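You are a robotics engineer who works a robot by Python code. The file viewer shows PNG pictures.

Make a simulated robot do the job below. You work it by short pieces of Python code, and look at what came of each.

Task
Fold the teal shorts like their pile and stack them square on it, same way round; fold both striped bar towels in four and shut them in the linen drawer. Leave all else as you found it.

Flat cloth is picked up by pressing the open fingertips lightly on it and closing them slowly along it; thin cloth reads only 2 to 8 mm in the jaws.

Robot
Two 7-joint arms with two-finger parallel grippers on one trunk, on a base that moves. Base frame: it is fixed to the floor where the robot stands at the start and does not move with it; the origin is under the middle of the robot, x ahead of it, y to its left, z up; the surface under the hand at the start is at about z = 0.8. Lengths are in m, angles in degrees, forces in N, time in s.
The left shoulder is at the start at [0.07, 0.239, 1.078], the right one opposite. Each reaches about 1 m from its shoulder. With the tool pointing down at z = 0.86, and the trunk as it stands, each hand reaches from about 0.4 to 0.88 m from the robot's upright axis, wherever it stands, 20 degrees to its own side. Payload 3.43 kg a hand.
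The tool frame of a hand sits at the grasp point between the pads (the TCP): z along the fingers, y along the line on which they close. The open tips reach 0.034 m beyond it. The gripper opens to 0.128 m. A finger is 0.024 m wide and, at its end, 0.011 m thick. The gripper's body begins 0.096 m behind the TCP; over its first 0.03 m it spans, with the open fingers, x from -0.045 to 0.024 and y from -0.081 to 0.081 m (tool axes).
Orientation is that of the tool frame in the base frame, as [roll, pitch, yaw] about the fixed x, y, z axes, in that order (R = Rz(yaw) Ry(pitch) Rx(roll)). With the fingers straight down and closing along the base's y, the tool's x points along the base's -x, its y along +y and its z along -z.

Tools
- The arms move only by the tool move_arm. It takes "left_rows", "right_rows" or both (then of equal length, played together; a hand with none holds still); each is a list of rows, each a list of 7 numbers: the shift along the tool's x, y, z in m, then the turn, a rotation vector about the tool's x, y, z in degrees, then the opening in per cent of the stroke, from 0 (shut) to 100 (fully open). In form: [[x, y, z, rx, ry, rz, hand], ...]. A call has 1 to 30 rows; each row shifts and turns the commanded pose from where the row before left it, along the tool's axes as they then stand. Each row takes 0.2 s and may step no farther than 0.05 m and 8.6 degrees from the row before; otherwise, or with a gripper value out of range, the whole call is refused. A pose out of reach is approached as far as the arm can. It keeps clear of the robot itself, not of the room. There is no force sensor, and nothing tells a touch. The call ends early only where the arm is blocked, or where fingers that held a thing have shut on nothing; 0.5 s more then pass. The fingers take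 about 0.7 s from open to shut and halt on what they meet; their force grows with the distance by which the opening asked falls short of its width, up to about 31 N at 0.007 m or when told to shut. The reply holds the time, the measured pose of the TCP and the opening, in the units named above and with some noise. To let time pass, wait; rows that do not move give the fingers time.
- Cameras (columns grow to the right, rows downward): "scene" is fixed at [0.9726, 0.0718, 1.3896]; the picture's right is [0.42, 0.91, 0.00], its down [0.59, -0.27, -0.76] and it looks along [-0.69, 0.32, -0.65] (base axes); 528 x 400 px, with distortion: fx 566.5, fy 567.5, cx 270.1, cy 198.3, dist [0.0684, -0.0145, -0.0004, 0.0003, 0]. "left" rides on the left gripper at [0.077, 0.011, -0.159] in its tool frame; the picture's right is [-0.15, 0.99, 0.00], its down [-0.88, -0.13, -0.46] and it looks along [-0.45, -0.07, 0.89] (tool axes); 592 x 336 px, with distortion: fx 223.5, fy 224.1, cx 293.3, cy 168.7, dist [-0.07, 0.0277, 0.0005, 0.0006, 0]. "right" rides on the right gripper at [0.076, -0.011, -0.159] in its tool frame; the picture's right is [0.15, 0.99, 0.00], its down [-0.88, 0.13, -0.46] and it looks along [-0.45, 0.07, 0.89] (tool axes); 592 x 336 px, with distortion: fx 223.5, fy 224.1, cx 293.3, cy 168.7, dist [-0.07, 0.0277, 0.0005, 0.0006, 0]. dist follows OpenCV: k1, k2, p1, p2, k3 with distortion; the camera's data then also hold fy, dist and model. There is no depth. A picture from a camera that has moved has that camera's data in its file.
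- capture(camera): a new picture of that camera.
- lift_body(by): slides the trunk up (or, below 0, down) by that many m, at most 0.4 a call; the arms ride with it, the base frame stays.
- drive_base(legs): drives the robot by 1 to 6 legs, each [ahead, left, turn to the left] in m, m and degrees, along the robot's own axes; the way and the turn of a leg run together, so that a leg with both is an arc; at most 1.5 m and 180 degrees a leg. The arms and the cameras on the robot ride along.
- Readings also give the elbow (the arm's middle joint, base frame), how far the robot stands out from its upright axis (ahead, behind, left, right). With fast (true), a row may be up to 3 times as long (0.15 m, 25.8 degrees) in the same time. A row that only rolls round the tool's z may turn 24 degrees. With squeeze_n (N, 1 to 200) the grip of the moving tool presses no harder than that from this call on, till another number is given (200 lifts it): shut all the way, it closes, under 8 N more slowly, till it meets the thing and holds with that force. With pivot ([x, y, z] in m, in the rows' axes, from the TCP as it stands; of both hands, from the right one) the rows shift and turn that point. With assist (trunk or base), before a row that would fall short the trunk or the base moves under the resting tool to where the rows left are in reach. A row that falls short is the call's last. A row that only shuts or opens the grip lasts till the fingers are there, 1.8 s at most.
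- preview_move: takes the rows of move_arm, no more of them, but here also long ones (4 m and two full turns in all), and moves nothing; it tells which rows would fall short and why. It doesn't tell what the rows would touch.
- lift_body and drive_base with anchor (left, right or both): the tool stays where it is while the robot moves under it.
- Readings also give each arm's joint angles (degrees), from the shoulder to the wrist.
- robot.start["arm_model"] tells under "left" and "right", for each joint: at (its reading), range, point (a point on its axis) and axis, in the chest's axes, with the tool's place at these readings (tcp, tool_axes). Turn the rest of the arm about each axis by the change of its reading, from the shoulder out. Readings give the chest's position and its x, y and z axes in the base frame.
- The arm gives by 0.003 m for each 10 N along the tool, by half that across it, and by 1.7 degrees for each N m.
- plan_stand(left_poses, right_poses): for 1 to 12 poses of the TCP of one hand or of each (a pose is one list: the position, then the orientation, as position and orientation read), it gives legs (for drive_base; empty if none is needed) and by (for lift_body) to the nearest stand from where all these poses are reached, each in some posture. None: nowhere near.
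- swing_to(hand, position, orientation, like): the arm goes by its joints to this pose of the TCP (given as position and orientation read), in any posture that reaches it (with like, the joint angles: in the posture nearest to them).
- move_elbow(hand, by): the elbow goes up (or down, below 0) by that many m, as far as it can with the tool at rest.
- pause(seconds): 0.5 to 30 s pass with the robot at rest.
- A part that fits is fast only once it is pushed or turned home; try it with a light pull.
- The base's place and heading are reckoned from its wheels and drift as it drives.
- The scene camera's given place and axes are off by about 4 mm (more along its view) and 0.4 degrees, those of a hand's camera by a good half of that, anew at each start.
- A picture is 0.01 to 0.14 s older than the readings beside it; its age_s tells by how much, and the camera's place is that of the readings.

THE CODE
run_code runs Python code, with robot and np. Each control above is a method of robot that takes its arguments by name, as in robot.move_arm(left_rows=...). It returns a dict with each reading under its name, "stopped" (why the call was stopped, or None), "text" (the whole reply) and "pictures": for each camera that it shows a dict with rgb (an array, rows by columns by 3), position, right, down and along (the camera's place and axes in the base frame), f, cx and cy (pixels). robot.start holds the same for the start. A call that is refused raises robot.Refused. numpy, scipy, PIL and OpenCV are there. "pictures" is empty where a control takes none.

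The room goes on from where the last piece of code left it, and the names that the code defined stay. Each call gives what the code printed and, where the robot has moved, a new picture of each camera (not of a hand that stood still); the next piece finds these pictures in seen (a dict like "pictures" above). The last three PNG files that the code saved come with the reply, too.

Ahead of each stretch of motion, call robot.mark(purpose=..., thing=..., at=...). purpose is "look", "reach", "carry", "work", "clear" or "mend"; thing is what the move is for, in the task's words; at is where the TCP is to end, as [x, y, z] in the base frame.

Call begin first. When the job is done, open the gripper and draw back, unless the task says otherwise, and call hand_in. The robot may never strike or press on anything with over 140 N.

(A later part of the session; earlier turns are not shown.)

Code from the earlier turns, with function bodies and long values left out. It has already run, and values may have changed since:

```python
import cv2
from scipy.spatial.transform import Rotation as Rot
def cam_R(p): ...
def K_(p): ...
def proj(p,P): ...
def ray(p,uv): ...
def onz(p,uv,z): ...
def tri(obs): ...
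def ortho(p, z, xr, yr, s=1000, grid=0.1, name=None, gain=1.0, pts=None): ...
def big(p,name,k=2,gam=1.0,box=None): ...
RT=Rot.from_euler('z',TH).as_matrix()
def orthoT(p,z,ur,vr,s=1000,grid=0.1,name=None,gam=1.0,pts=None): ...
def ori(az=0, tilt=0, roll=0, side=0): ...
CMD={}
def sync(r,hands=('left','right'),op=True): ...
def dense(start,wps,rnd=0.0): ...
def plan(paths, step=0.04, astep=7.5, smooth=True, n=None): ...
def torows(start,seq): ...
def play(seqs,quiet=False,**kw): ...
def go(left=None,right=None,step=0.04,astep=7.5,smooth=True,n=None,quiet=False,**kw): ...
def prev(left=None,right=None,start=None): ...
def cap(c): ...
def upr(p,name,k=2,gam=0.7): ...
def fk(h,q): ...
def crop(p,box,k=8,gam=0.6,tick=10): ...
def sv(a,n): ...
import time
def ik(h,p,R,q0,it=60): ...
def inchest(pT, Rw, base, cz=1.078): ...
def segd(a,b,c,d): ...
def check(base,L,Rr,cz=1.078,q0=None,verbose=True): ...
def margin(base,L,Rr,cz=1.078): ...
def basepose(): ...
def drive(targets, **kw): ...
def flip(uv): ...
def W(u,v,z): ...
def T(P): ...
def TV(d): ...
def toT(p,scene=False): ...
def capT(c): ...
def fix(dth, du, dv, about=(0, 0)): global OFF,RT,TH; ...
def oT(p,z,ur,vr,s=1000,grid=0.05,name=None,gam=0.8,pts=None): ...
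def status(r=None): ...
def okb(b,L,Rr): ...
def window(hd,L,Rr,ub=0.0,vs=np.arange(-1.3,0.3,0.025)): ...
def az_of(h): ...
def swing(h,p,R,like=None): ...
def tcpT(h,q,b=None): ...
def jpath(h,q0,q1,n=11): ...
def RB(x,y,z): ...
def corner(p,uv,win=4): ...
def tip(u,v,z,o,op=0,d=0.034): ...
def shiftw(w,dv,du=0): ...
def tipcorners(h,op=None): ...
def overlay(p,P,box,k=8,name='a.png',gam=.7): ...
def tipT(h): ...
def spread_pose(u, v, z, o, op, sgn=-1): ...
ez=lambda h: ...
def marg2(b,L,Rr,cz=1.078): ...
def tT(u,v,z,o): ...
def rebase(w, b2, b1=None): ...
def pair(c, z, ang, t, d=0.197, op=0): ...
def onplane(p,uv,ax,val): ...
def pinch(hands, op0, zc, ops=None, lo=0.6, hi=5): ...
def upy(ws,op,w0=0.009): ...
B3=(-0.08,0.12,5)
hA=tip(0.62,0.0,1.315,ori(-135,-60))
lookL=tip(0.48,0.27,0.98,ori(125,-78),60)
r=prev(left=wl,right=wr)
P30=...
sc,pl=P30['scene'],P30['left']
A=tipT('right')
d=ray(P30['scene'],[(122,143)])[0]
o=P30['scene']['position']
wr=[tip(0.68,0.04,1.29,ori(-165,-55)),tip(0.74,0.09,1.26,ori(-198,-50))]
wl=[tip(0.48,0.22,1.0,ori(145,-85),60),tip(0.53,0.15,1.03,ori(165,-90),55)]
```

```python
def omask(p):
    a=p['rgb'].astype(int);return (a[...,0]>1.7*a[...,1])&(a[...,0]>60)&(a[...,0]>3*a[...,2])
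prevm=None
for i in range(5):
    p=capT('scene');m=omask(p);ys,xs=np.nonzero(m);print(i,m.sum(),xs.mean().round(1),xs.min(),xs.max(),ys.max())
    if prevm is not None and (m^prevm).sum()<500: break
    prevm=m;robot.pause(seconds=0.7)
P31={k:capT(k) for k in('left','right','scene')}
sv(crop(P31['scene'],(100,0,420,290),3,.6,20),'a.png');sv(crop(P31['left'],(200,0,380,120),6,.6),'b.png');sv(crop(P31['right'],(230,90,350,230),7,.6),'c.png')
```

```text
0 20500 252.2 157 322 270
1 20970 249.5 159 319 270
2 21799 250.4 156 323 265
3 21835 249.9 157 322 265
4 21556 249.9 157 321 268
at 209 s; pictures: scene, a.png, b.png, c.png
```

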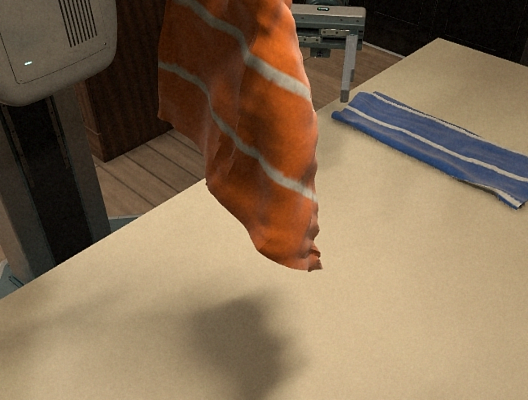

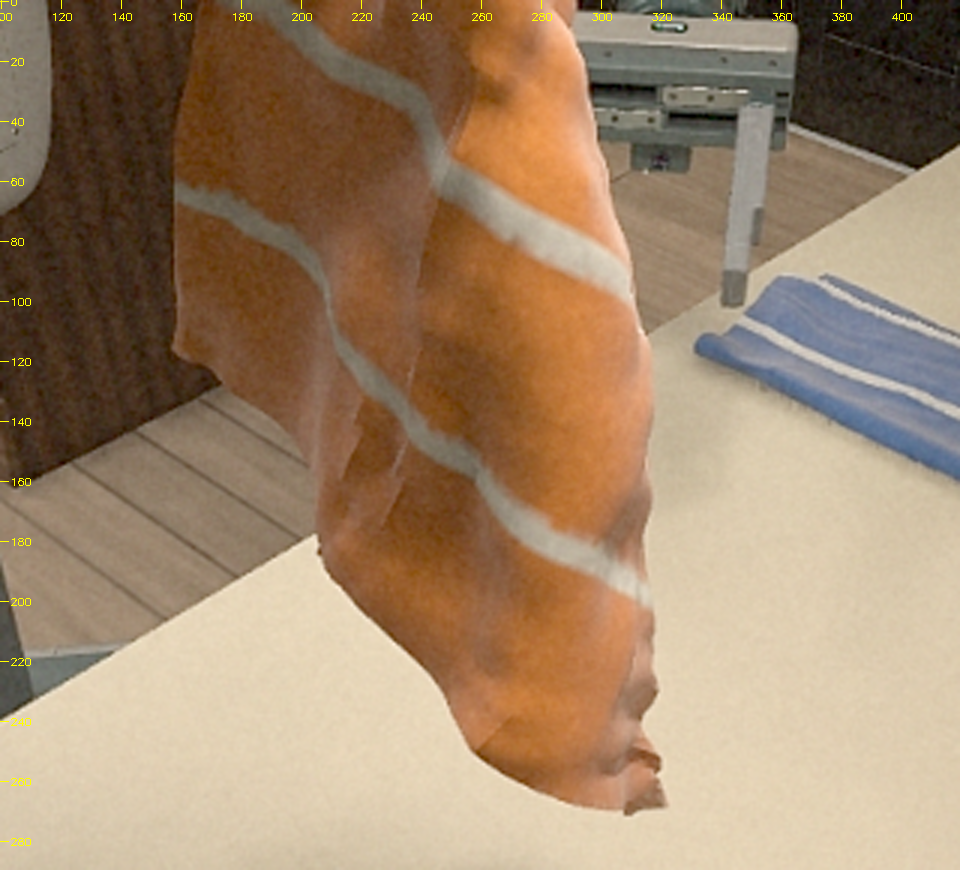

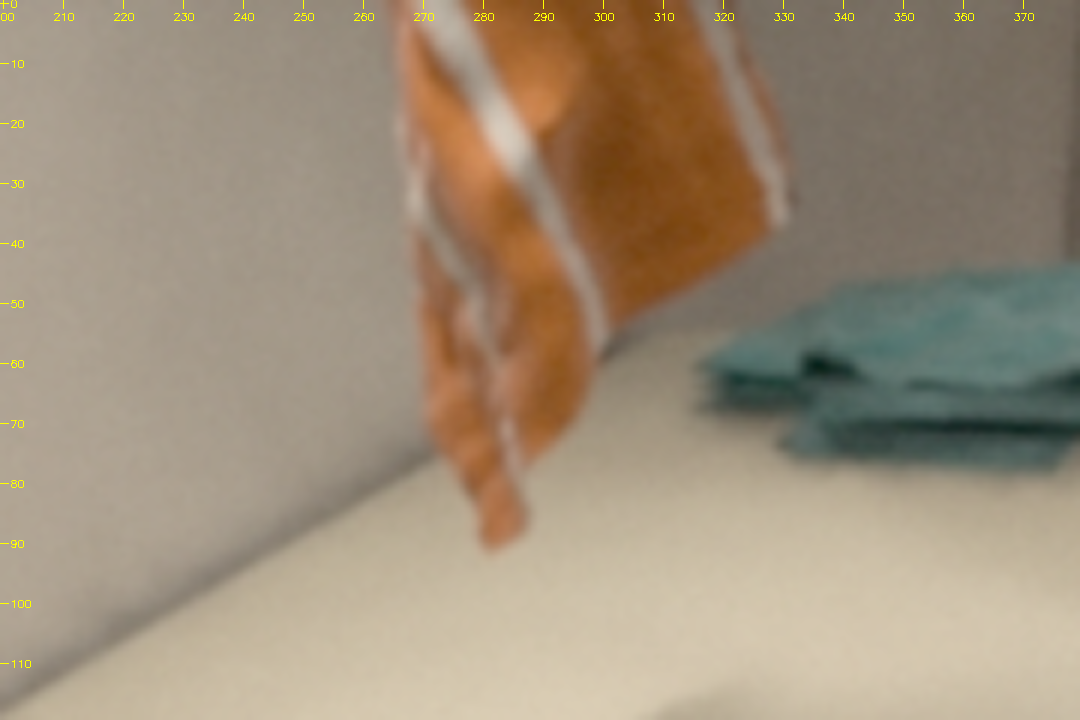

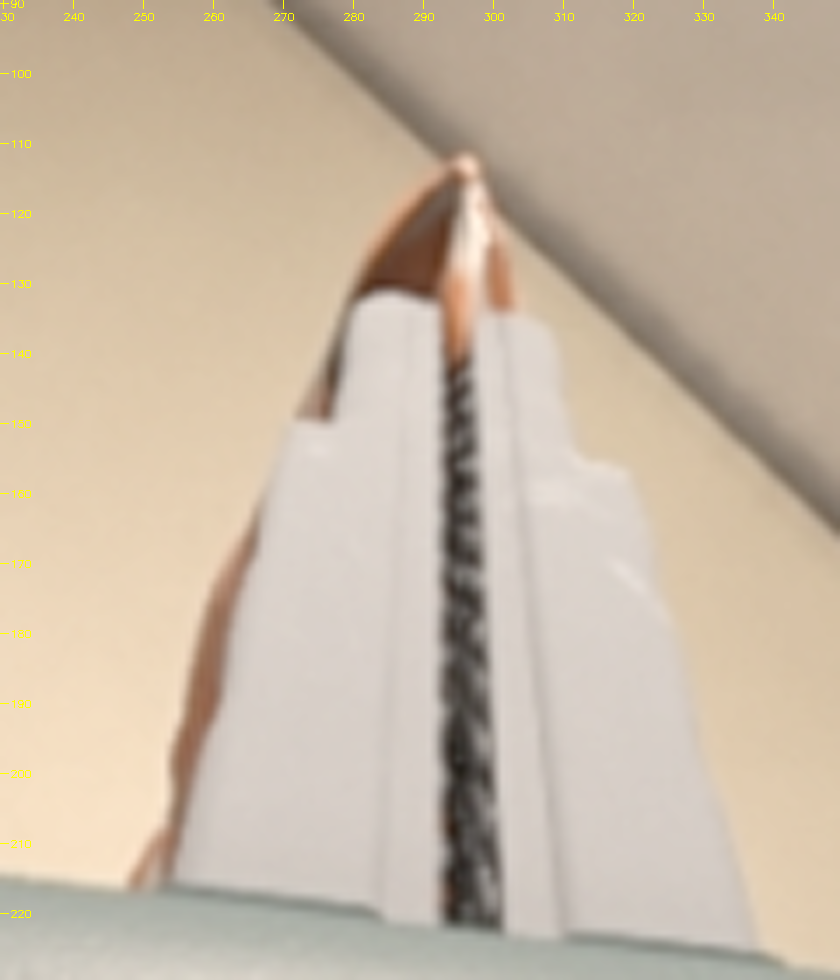

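```python
wr=[tip(0.70,0.0,1.28,ori(-150,-57)),tip(0.78,0.01,1.245,ori(-170,-55))]
wl=[tip(0.51,0.23,1.01,ori(135,-85),60),tip(0.53,0.19,1.04,ori(143,-92),60)]
r=prev(left=wl,right=wr)
def settle(n=6):
    prevm=None
    for i in range(n):
        p=capT('scene');m=omask(p)
        if prevm is not None and (m^prevm).sum()<0.06*m.sum(): break
        prevm=m;robot.pause(seconds=0.8)
    print('settled after',i)
if 'every row' in r['text']:
    robot.mark(purpose='reach',thing='orange striped bar towel, second corner',at=wl[-1][0].tolist())
    go(left=wl,right=wr,step=0.015,astep=3)
    settle()
    P32={k:capT(k) for k in('left','right','scene')}
    sv(crop(P32['scene'],(200,0,528,400),2,.6,20),'a.png');sv(crop(P32['left'],(180,0,400,200),5,.6),'b.png')
```

```text
every row is in reach
left T [0.5026 0.2111 1.0385] err mm [-0.3  0.6 -0.3] deg 0.2 open 0.0784 J [116, 38, -132, 138, 151, 59, 130] elb [0.27 0.63 1.21]
right T [0.7527 0.0057 1.2646] err mm [0.2 0.5 0.1] deg 0.2 open 0.0023 J [117, 30, -84, 76, -109, 74, 44] elb [ 0.37 -0.27  1.26]
t 212.5 stopped None base [-0.085  0.115  5.3  ] chest z 1.0753
settled after 5
at 218 s; pictures: scene, right, left, a.png, b.png
```

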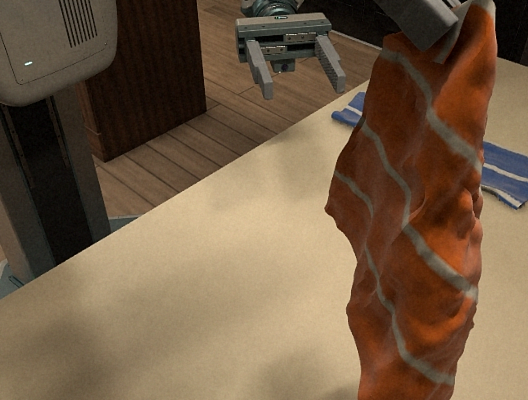

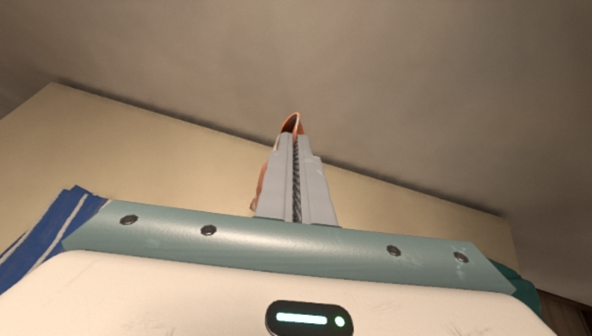

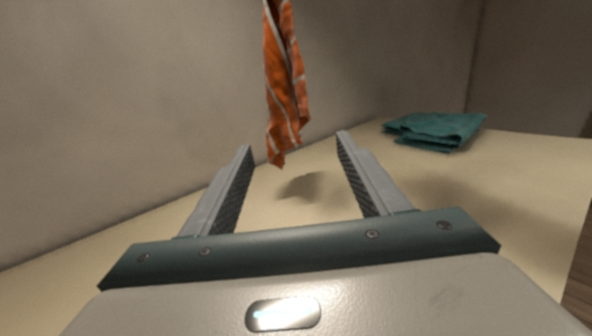

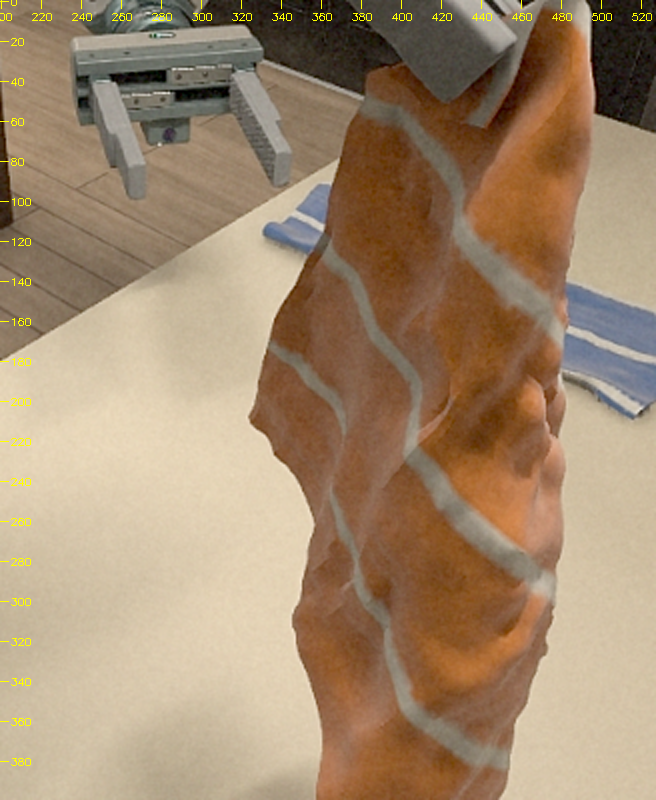

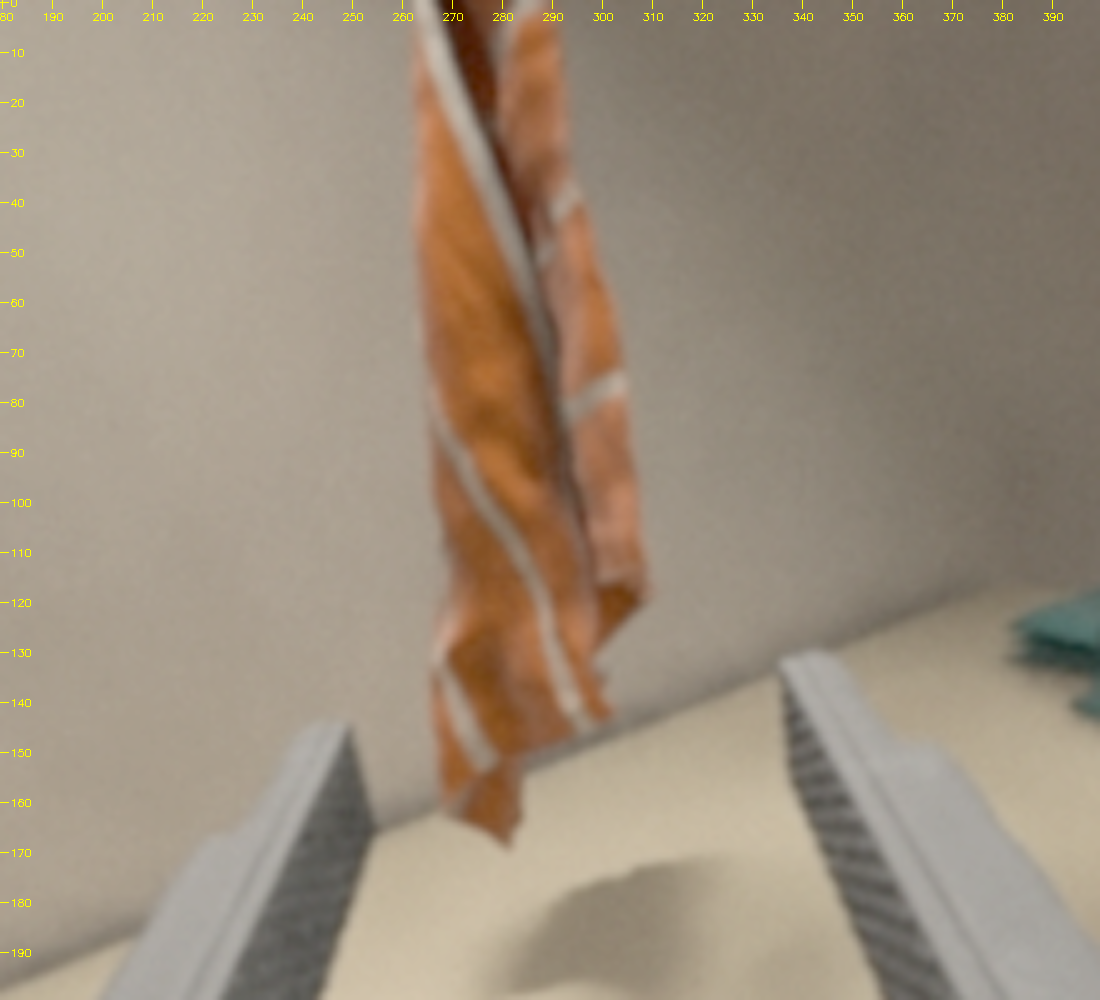

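```python
P33={k:capT(k) for k in('left','scene')};sc,pl=P33['scene'],P33['left']
def epi(pa,uv,pb,ts):
    d=ray(pa,[uv])[0];X=np.array(pa['position'])+np.outer(ts,d);return X,proj(pb,X)
a=crop(pl,(250,10,330,175),8,.6)
for uv in[(324,208),(334,171),(362,120),(353,260),(346,310)]:
    X,q=epi(sc,uv,pl,np.linspace(0.3,0.7,200))
    for u,v in q: cv2.circle(a,(int((u-250+.5)*8),int((v-10+.5)*8)),1,(0,255,255),-1)
sv(a,'a.png');sv(crop(sc,(300,100,440,340),5,.5),'b.png')
print(tipT('right'))
```

```text
[0.78  0.01  1.245]
at 219 s; pictures: a.png, b.png
```

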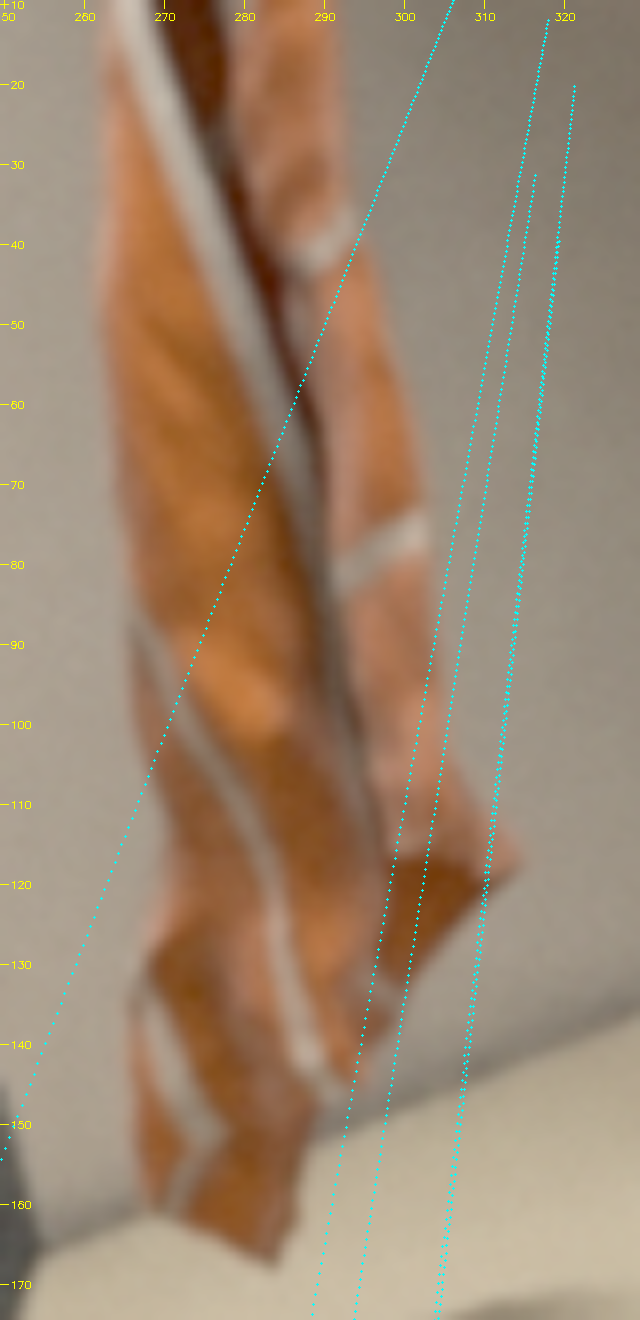

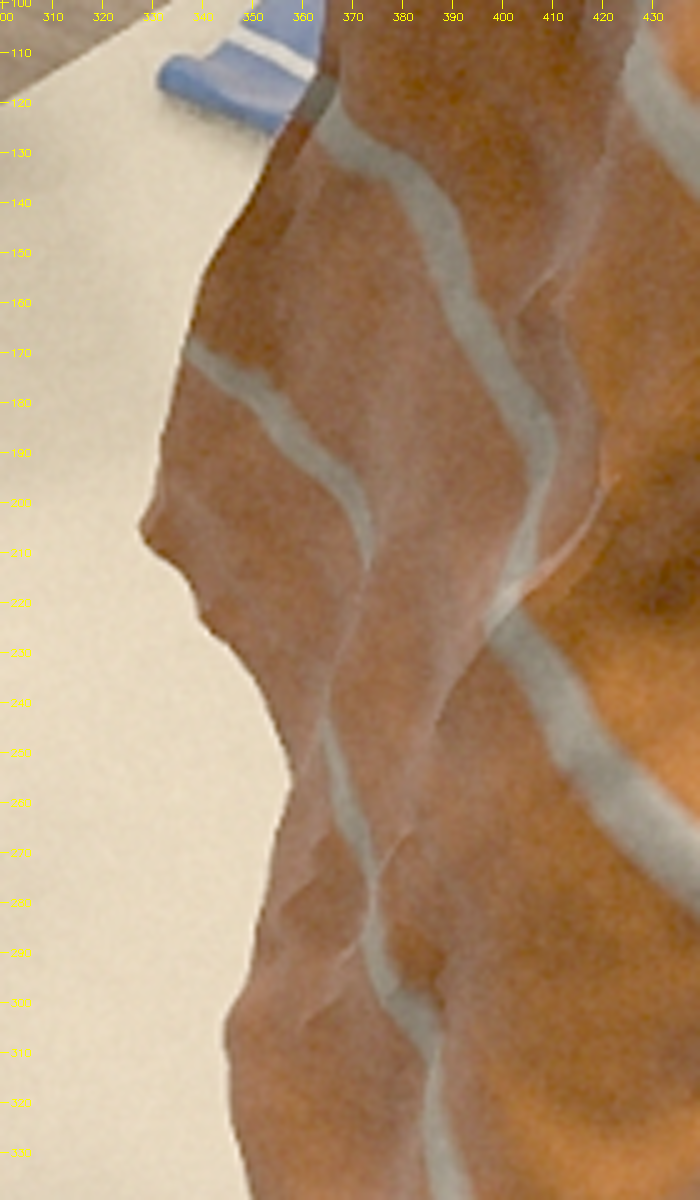

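```python
for n,a_,b_ in[('B',(328,205),(314,117)),('s3 end',(337,169),(302,75)),('s2 end',(362,118),(293,38)),('B-C edge',(357,256),(303,128)),('C',(400,470),(284,167))]:
    X,e=tri([(sc,a_),(pl,b_)]);print(n,X.round(3),np.round(e,4))
print(pl['position'],sc['position'])
ims=[]
for i in range(4):
    s_=capT('scene');l_=capT('left');ims.append((s_,l_))
    m=omask(s_)[170:240,300:380];ys,xs=np.nonzero(m);k=xs.argmin();ub=(xs[k]+300,np.mean(ys[xs<=xs[k]])+170)
    m=omask(l_)[95:135,280:340];ys,xs=np.nonzero(m);k=xs.argmax();vb=(xs[k]+280,np.mean(ys[xs>=xs[k]])+95)
    print(ub,vb,tri([(s_,ub),(l_,vb)]))
    time.sleep(0.4)
sv(np.hstack([crop(l,(260,20,330,175),5,.6) for s,l in ims]),'a.png')
```

```text
B [0.675 0.047 1.021] [0.0054 0.0054]
s3 end [0.701 0.033 1.089] [0.0025 0.0025]
s2 end [0.721 0.028 1.152] [0.0012 0.0012]
B-C edge [0.724 0.036 0.991] [0.0042 0.0042]
C [ 0.858 -0.011  0.842] [0.0218 0.0218]
[0.36753121 0.29927394 1.1095    ] [ 0.92910128 -0.29611198  1.3896    ]
(np.int64(329), np.float64(205.6)) (np.int64(310), np.float64(120.0)) (array([0.67488302, 0.05354495, 1.01643871]), [0.002603951082659657, 0.002603951082659761])
(np.int64(329), np.float64(206.0)) (np.int64(310), np.float64(120.0)) (array([0.67520851, 0.05322527, 1.01631892]), [0.002558982049664012, 0.002558982049664065])
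(np.int64(328), np.float64(205.0)) (np.int64(310), np.float64(120.0)) (array([0.67386845, 0.05384616, 1.01656406]), [0.0021860777424794415, 0.0021860777424794974])
(np.int64(329), np.float64(207.0)) (np.int64(310), np.float64(120.0)) (array([0.67602096, 0.05242728, 1.01601997]), [0.0024467354960522377, 0.0024467354960523253])
at 219 s; pictures: a.png
```

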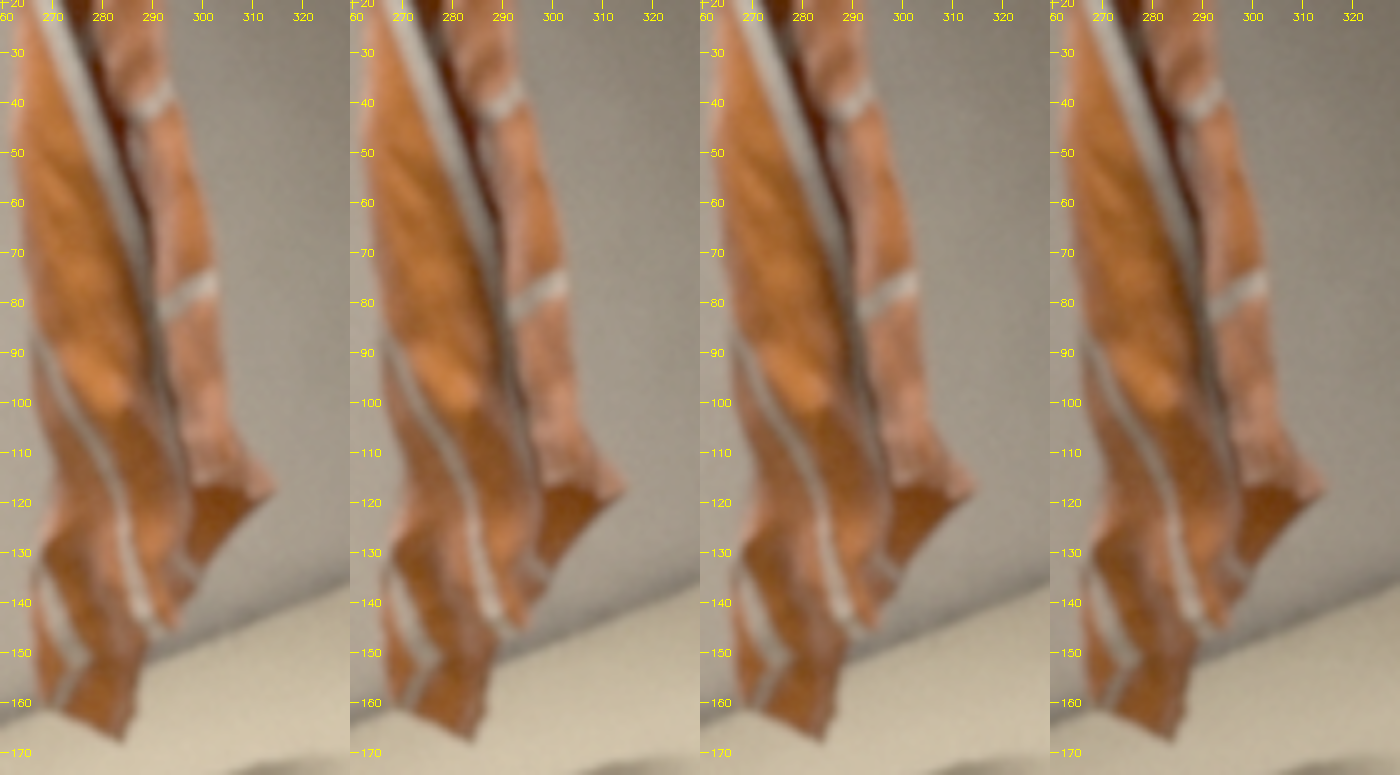

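```python
status()
ps=capT('scene'); pl=capT('left'); pr=capT('right')
big(ps,'a.png',2); big(pl,'b.png',2); big(pr,'c.png',2)
import inspect
```

```text
left T [0.5026 0.2111 1.0385] err mm [-0.3  0.6 -0.3] deg 0.2 open 0.0784 J [116, 38, -132, 138, 151, 59, 130] elb [0.27 0.63 1.21]
right T [0.7527 0.0057 1.2646] err mm [0.2 0.5 0.1] deg 0.2 open 0.0023 J [117, 30, -84, 76, -109, 74, 44] elb [ 0.37 -0.27  1.26]
t 212.5 stopped None base [-0.085  0.115  5.3  ] chest z 1.0753
at 219 s; pictures: a.png, b.png, c.png
```

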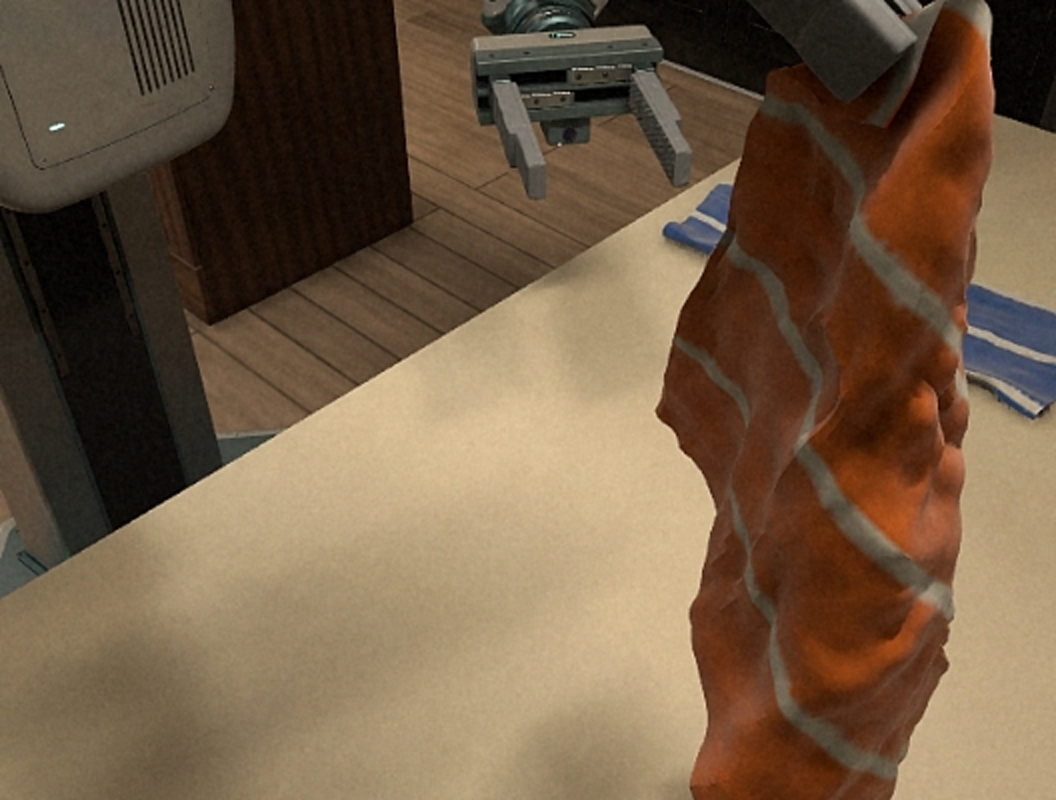

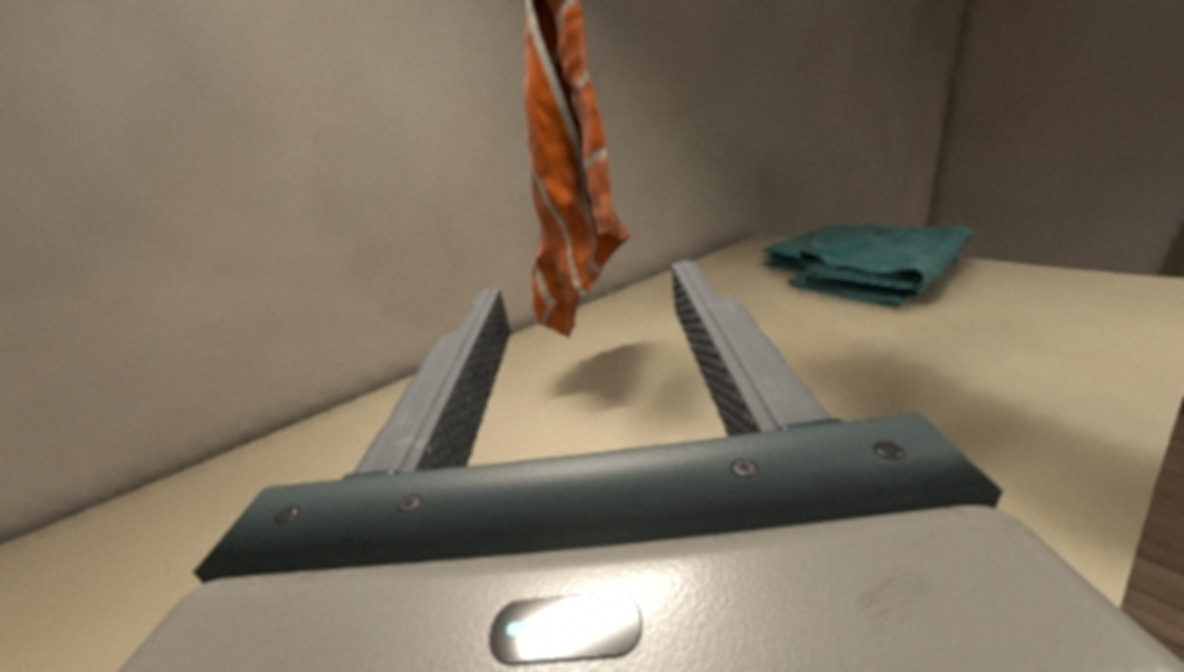

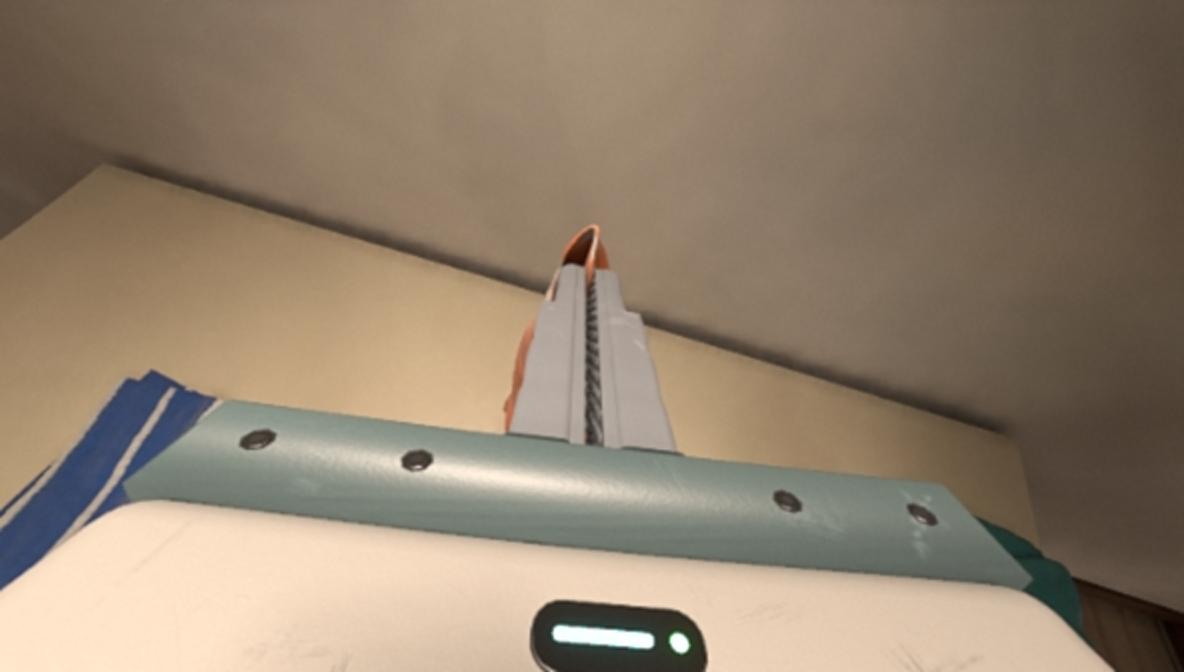

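```python
print(tri([(ps,(328.5,205)),(pl,(315,117))]))
a=crop(pl,(250,0,340,180),5,1.0); b=crop(ps,(310,0,510,400),2.25,1.0)
print(a.shape,b.shape)
sv(np.concatenate([a[:900],b[:900]],1),'a.png')
```

```text
(array([0.67459703, 0.0465782 , 1.02049607]), [0.006502702559266303, 0.006502702559266478])
(900, 450, 3) (900, 450, 3)
at 219 s; pictures: a.png
```

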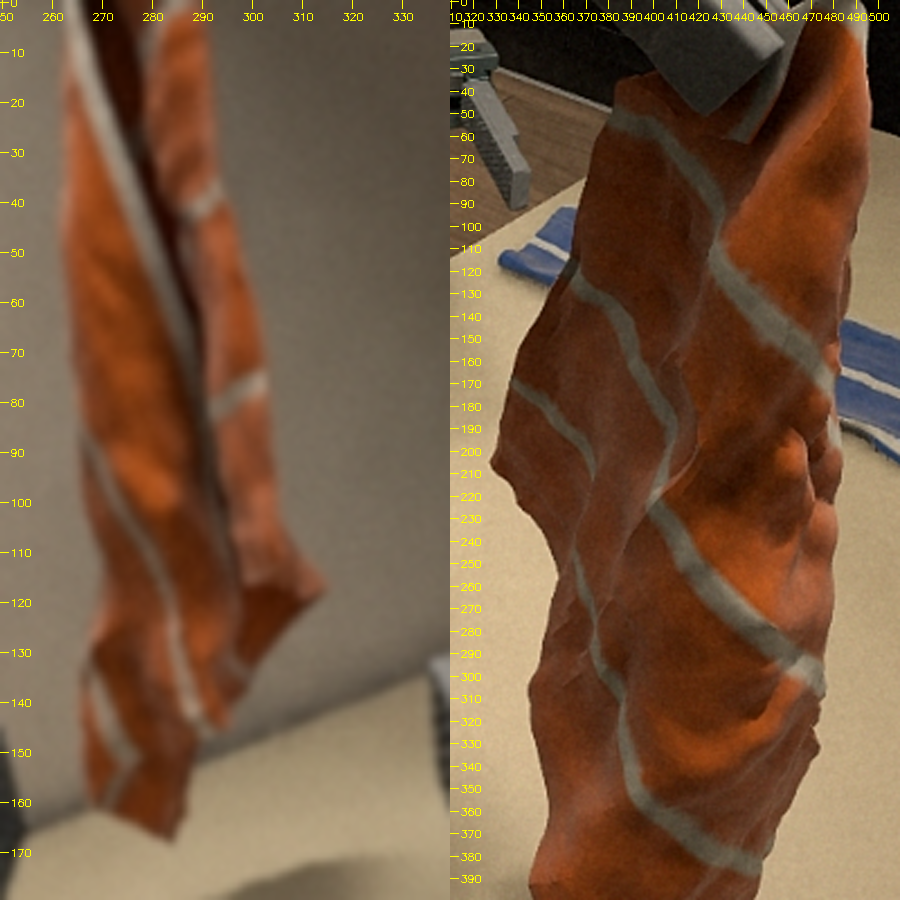

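```python
overlay(ps,tipcorners('left'),(230,10,370,120),7,'a.png')
overlay(ps,tipcorners('right'),(370,0,510,90),7,'b.png')
overlay(pl,tipcorners('left'),(220,90,380,190),6,'c.png')
print(proj(ps,tipcorners('left')).round(1))
```

```text
[[336.9  92.5]
 [338.3  74.9]
 [345.4  91.7]
 [347.   74.1]
 [275.8  97.8]
 [275.8  80.1]
 [267.1  98.5]
 [266.9  80.8]]
at 219 s; pictures: a.png, b.png, c.png
```

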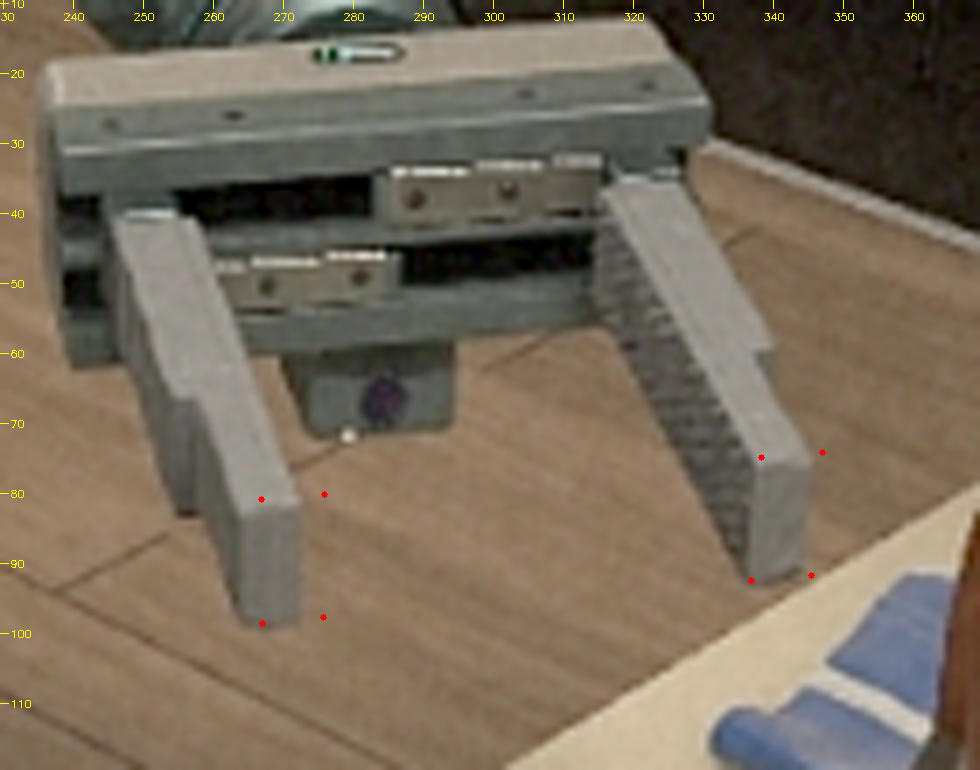

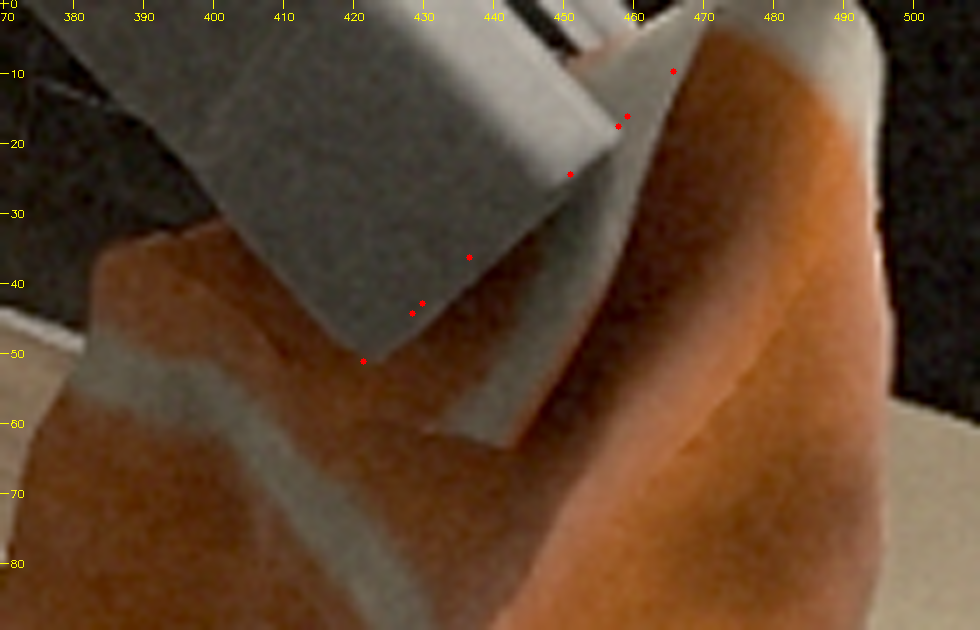

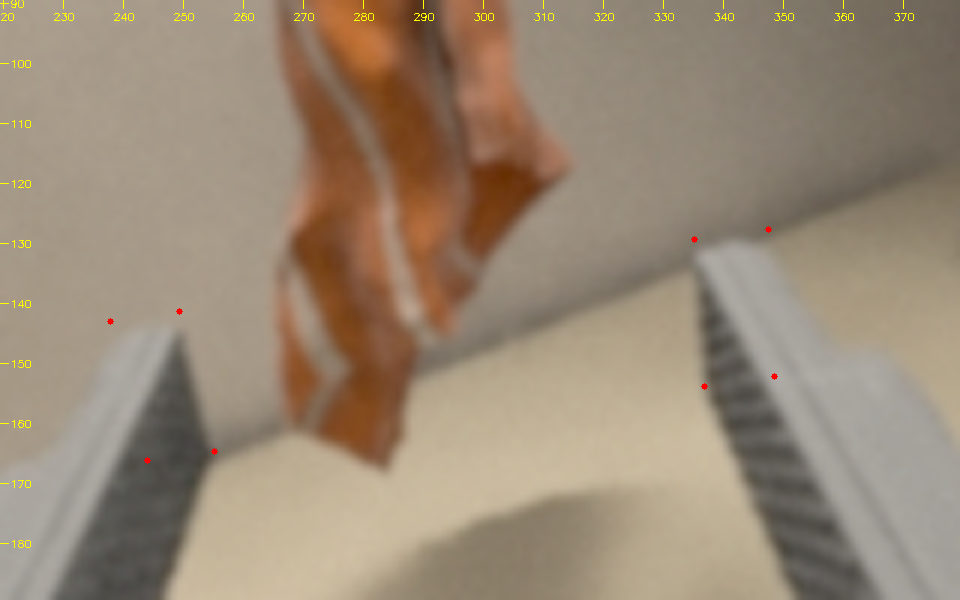

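```python
B=np.array([0.675,0.047,1.021]);oL=ori(147,-90)
d=np.array([np.cos(np.radians(-33)),np.sin(np.radians(-33)),0])
w1=tip(*(B-0.07*d+[0,0,0.008]),oL,50);w2=tip(*(B-0.002*d+[0,0,0.006]),oL,45)
w3=tip(*(B+0.026*d+[0,0,0.006]),oL,45)
r=prev(left=[w1,w2,w3])
if 'every row' in r['text']:
    robot.mark(purpose='reach',thing='orange bar towel, free corner',at=w2[0].tolist())
    go(left=[w1,w2],step=0.03)
    ps=capT('scene');pl=capT('left')
    big(ps,'a.png',2);big(pl,'b.png',4,box=(180,20,420,220))
```

```text
every row is in reach
left T [0.6451 0.0662 1.0267] err mm [ 0.3 -0.4 -0.3] deg 0.2 open 0.0573 J [116, 10, -131, 108, 164, 56, 140] elb [0.35 0.45 1.24]
right T [0.7531 0.0046 1.2644] err mm [ 0.5 -0.6 -0.1] deg 0.3 open 0.0023 J [117, 30, -84, 76, -109, 74, 44] elb [ 0.37 -0.27  1.26]
t 221.2 stopped None base [-0.085  0.115  5.3  ] chest z 1.0751
at 221 s; pictures: scene, left, a.png, b.png
```

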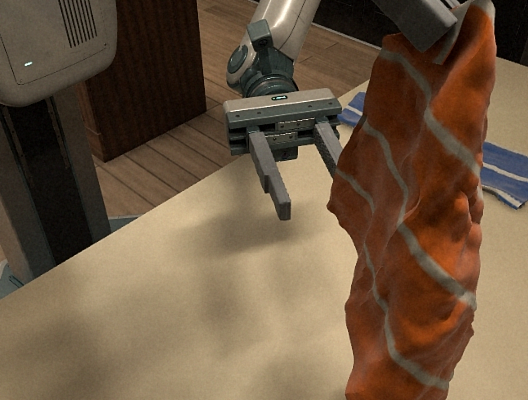

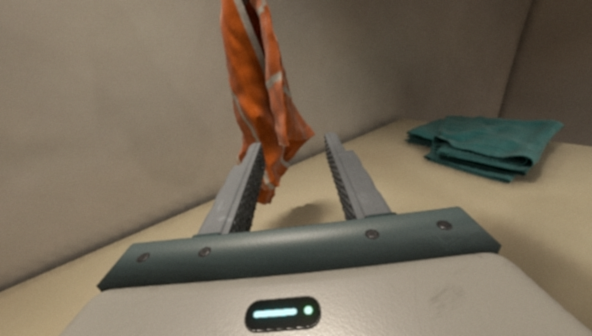

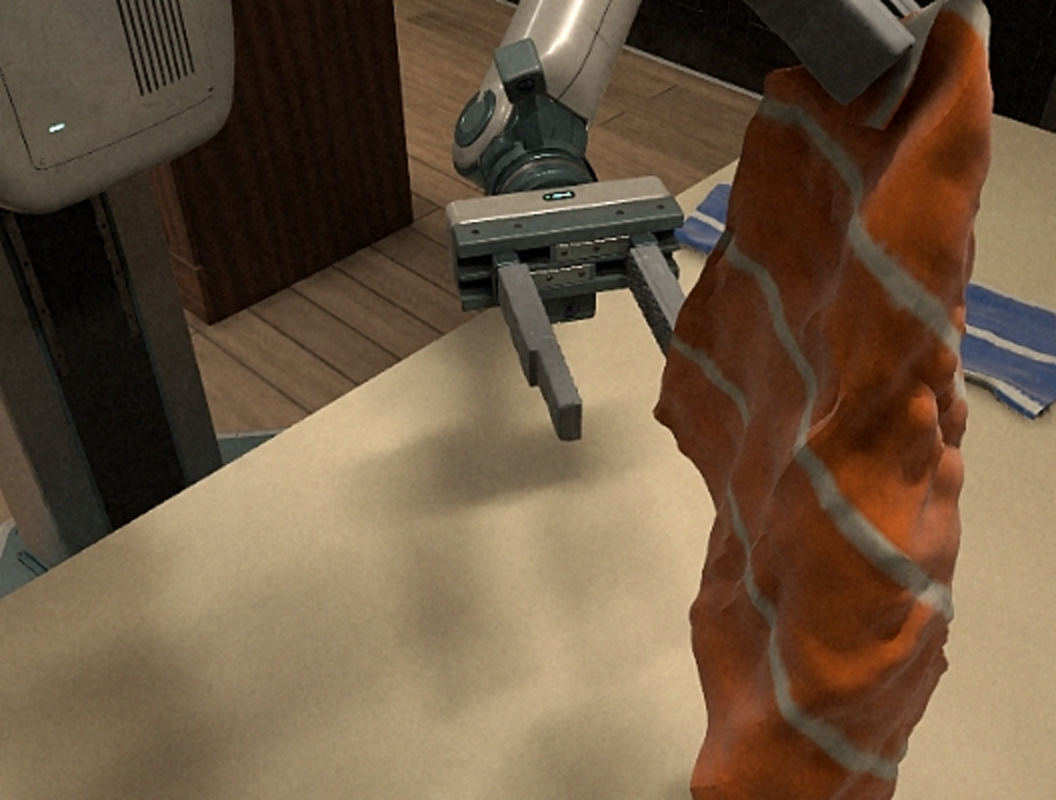

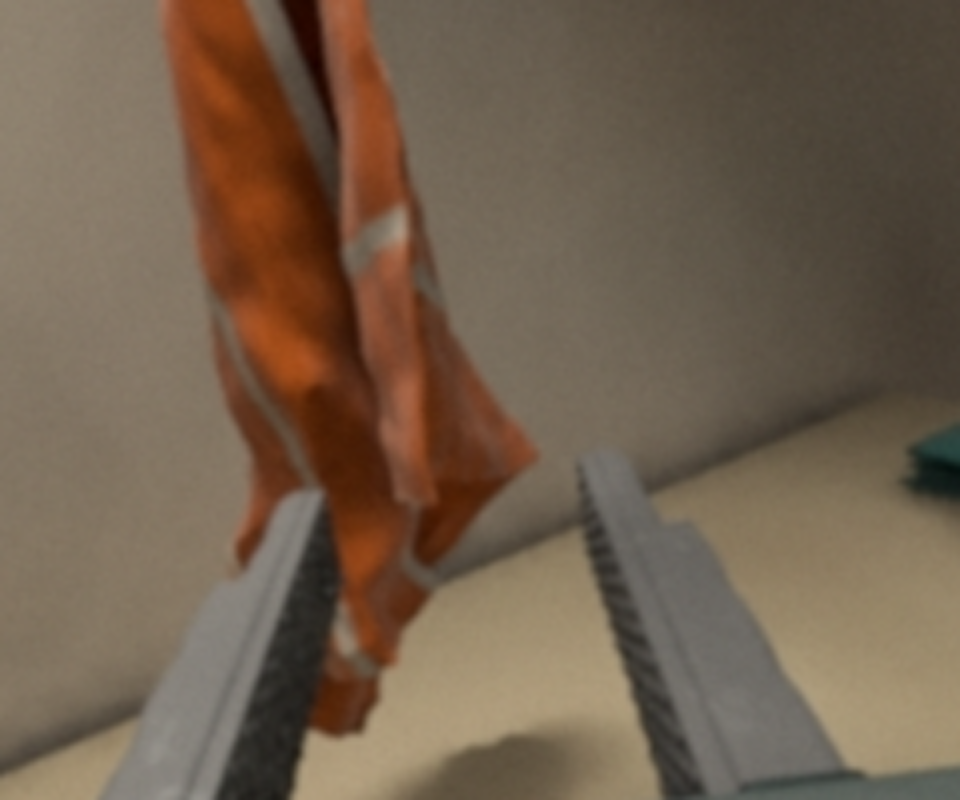

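```python
for uv in[(279,145),(283,145),(288,145),(314,134)]:
    print(uv,tri([(ps,(327,205.5)),(pl,uv)]))
print('stripe end',tri([(ps,(336,169)),(pl,(266,85))]))
for sp in[(333,212),(338,221),(346,230),(352,240),(358,253)]:
    print(sp,tri([(ps,sp),(pl,(314,134))]))
a=crop(pl,(235,60,345,200),6,0.8); b=crop(ps,(270,140,400,280),6,0.7)
sv(np.concatenate([a,b],1),'a.png')
print(tipT('left'))
```

```text
(279, 145) (array([0.68327006, 0.05143057, 1.02676301]), [0.005768356926501644, 0.005768356926501755])
(283, 145) (array([0.6827656 , 0.04940427, 1.02665558]), [0.003907119596435466, 0.003907119596435369])
(288, 145) (array([0.68202055, 0.04692804, 1.02653113]), [0.0015672749434312964, 0.0015672749434313162])
(314, 134) (array([0.68193985, 0.02876492, 1.03387429]), [0.009892045086403485, 0.009892045086403482])
stripe end (array([0.69227806, 0.04818473, 1.0798403 ]), [0.006611761865735371, 0.006611761865735217])
(333, 212) (array([0.68961293, 0.02549847, 1.03172498]), [0.011836437126000585, 0.011836437126000531])
(338, 221) (array([0.69838029, 0.02051683, 1.02867869]), [0.012997035976406435, 0.012997035976406512])
(346, 230) (array([0.70846578, 0.01608106, 1.02586156]), [0.015453432348959744, 0.015453432348959864])
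(352, 240) (array([0.71799936, 0.0108167 , 1.02267456]), [0.016860862969283574, 0.016860862969283557])
(358, 253) (array([0.72919984, 0.00388449, 1.01854666]), [0.017871027179315924, 0.01787102717931604])
[0.67332266 0.04808928 1.027     ]
at 221 s; pictures: a.png
```

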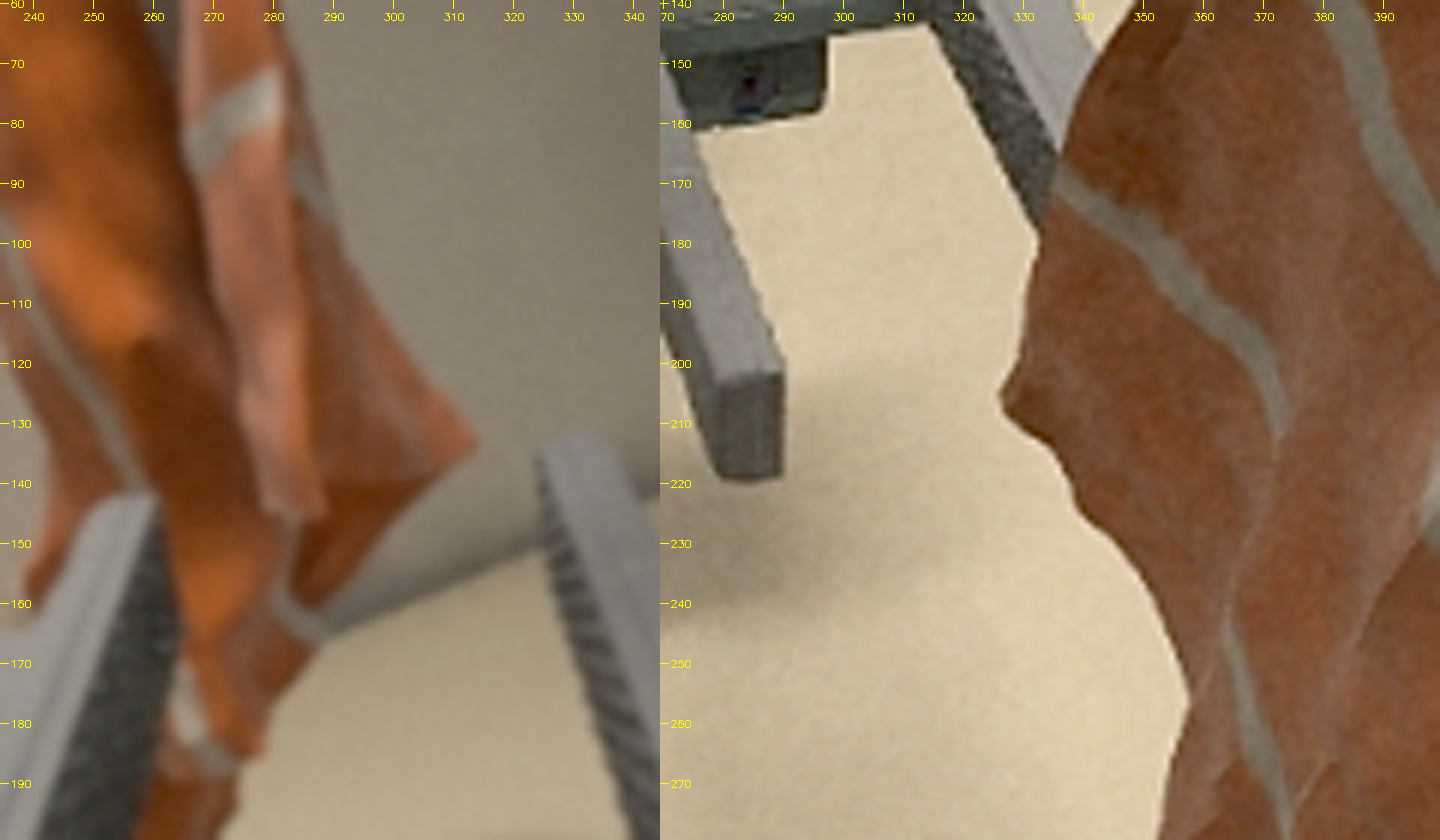

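```python
def camat(p,wnow,wthen):
    q=dict(p);Rn=Rot.from_matrix(RT.T)*wnow[1];Rt=Rot.from_matrix(RT.T)*wthen[1];D=Rt*Rn.inv()
    q['position']=D.apply(np.array(p['position'])-T(wnow[0]))+T(wthen[0])
    for k in('right','down','along'): q[k]=D.apply(np.array(p[k]))
    return q
p0=camat(pl,CMD['left'],tip(0.53,0.19,1.04,ori(143,-92),60))
for nm,a,b in[('crease',(283,100),(258,117)),('bulge',(314.5,117.5),(314,134)),('stripe1 end',(290,146),(271,188)),('stripe3',(299,135),(288,165)),('stripe on short edge',(293,81),(266,85)),('stripe fold',(302,75),(280,73))]:
    print(nm,tri([(p0,a),(pl,b)]))
print(proj(p0,[0.682,0.047,1.0265]))
```

```text
crease (array([0.75897613, 0.04208047, 1.04481993]), [0.0023292469363938198, 0.0023292469363940327])
bulge (array([ 0.79446912, -0.06445472,  0.98082567]), [0.00013198855440132786, 0.00013198855440131236])
stripe1 end (array([0.74712142, 0.05091139, 0.95151391]), [0.0015430851936218, 0.001543085193621775])
stripe3 (array([0.77199337, 0.00609449, 0.95917299]), [0.0007442778404908465, 0.0007442778404909861])
stripe on short edge (array([0.71551929, 0.04346484, 1.0816166 ]), [0.0006475467856397396, 0.0006475467856397586])
stripe fold (array([0.69650682, 0.03635803, 1.09047352]), [1.7189582550847243e-05, 1.7189582550607286e-05])
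[[307.2435467  113.17261499]]
at 221 s; pictures: none, as the robot has not moved
```

```python
B=np.array([0.682,0.047,1.0265]);nl=np.array([np.sin(np.radians(33)),np.cos(np.radians(33)),0])
w3=tip(*(B+0.024*d-0.003*nl+[0,0,0.004]),oL,40)
r=prev(left=[w3])
if 'every row' in r['text']:
    robot.mark(purpose='reach',thing='orange bar towel, free corner',at=w3[0].tolist())
    s=plan({'left':[w3]},step=0.017)
    s['left']+=[(w3[0],w3[1],float(o)) for o in(28,16,6,0,0)]
    play(s)
    ps=capT('scene');pl=capT('left')
    big(ps,'a.png',2);big(pl,'b.png',4,box=(180,20,420,220))
```

```text
every row is in reach
left T [0.6723 0.0512 1.0306] err mm [0.3 1.3 0.1] deg 0.4 open 0.0023 J [117, 5, -134, 102, 164, 54, 146] elb [0.35 0.41 1.25]
right T [0.7531 0.0046 1.2644] err mm [ 0.5 -0.6 -0.1] deg 0.3 open 0.0023 J [117, 30, -84, 76, -109, 74, 44] elb [ 0.37 -0.27  1.26]
t 229.2 stopped None base [-0.085  0.115  5.3  ] chest z 1.0754
at 229 s; pictures: scene, left, a.png, b.png
```

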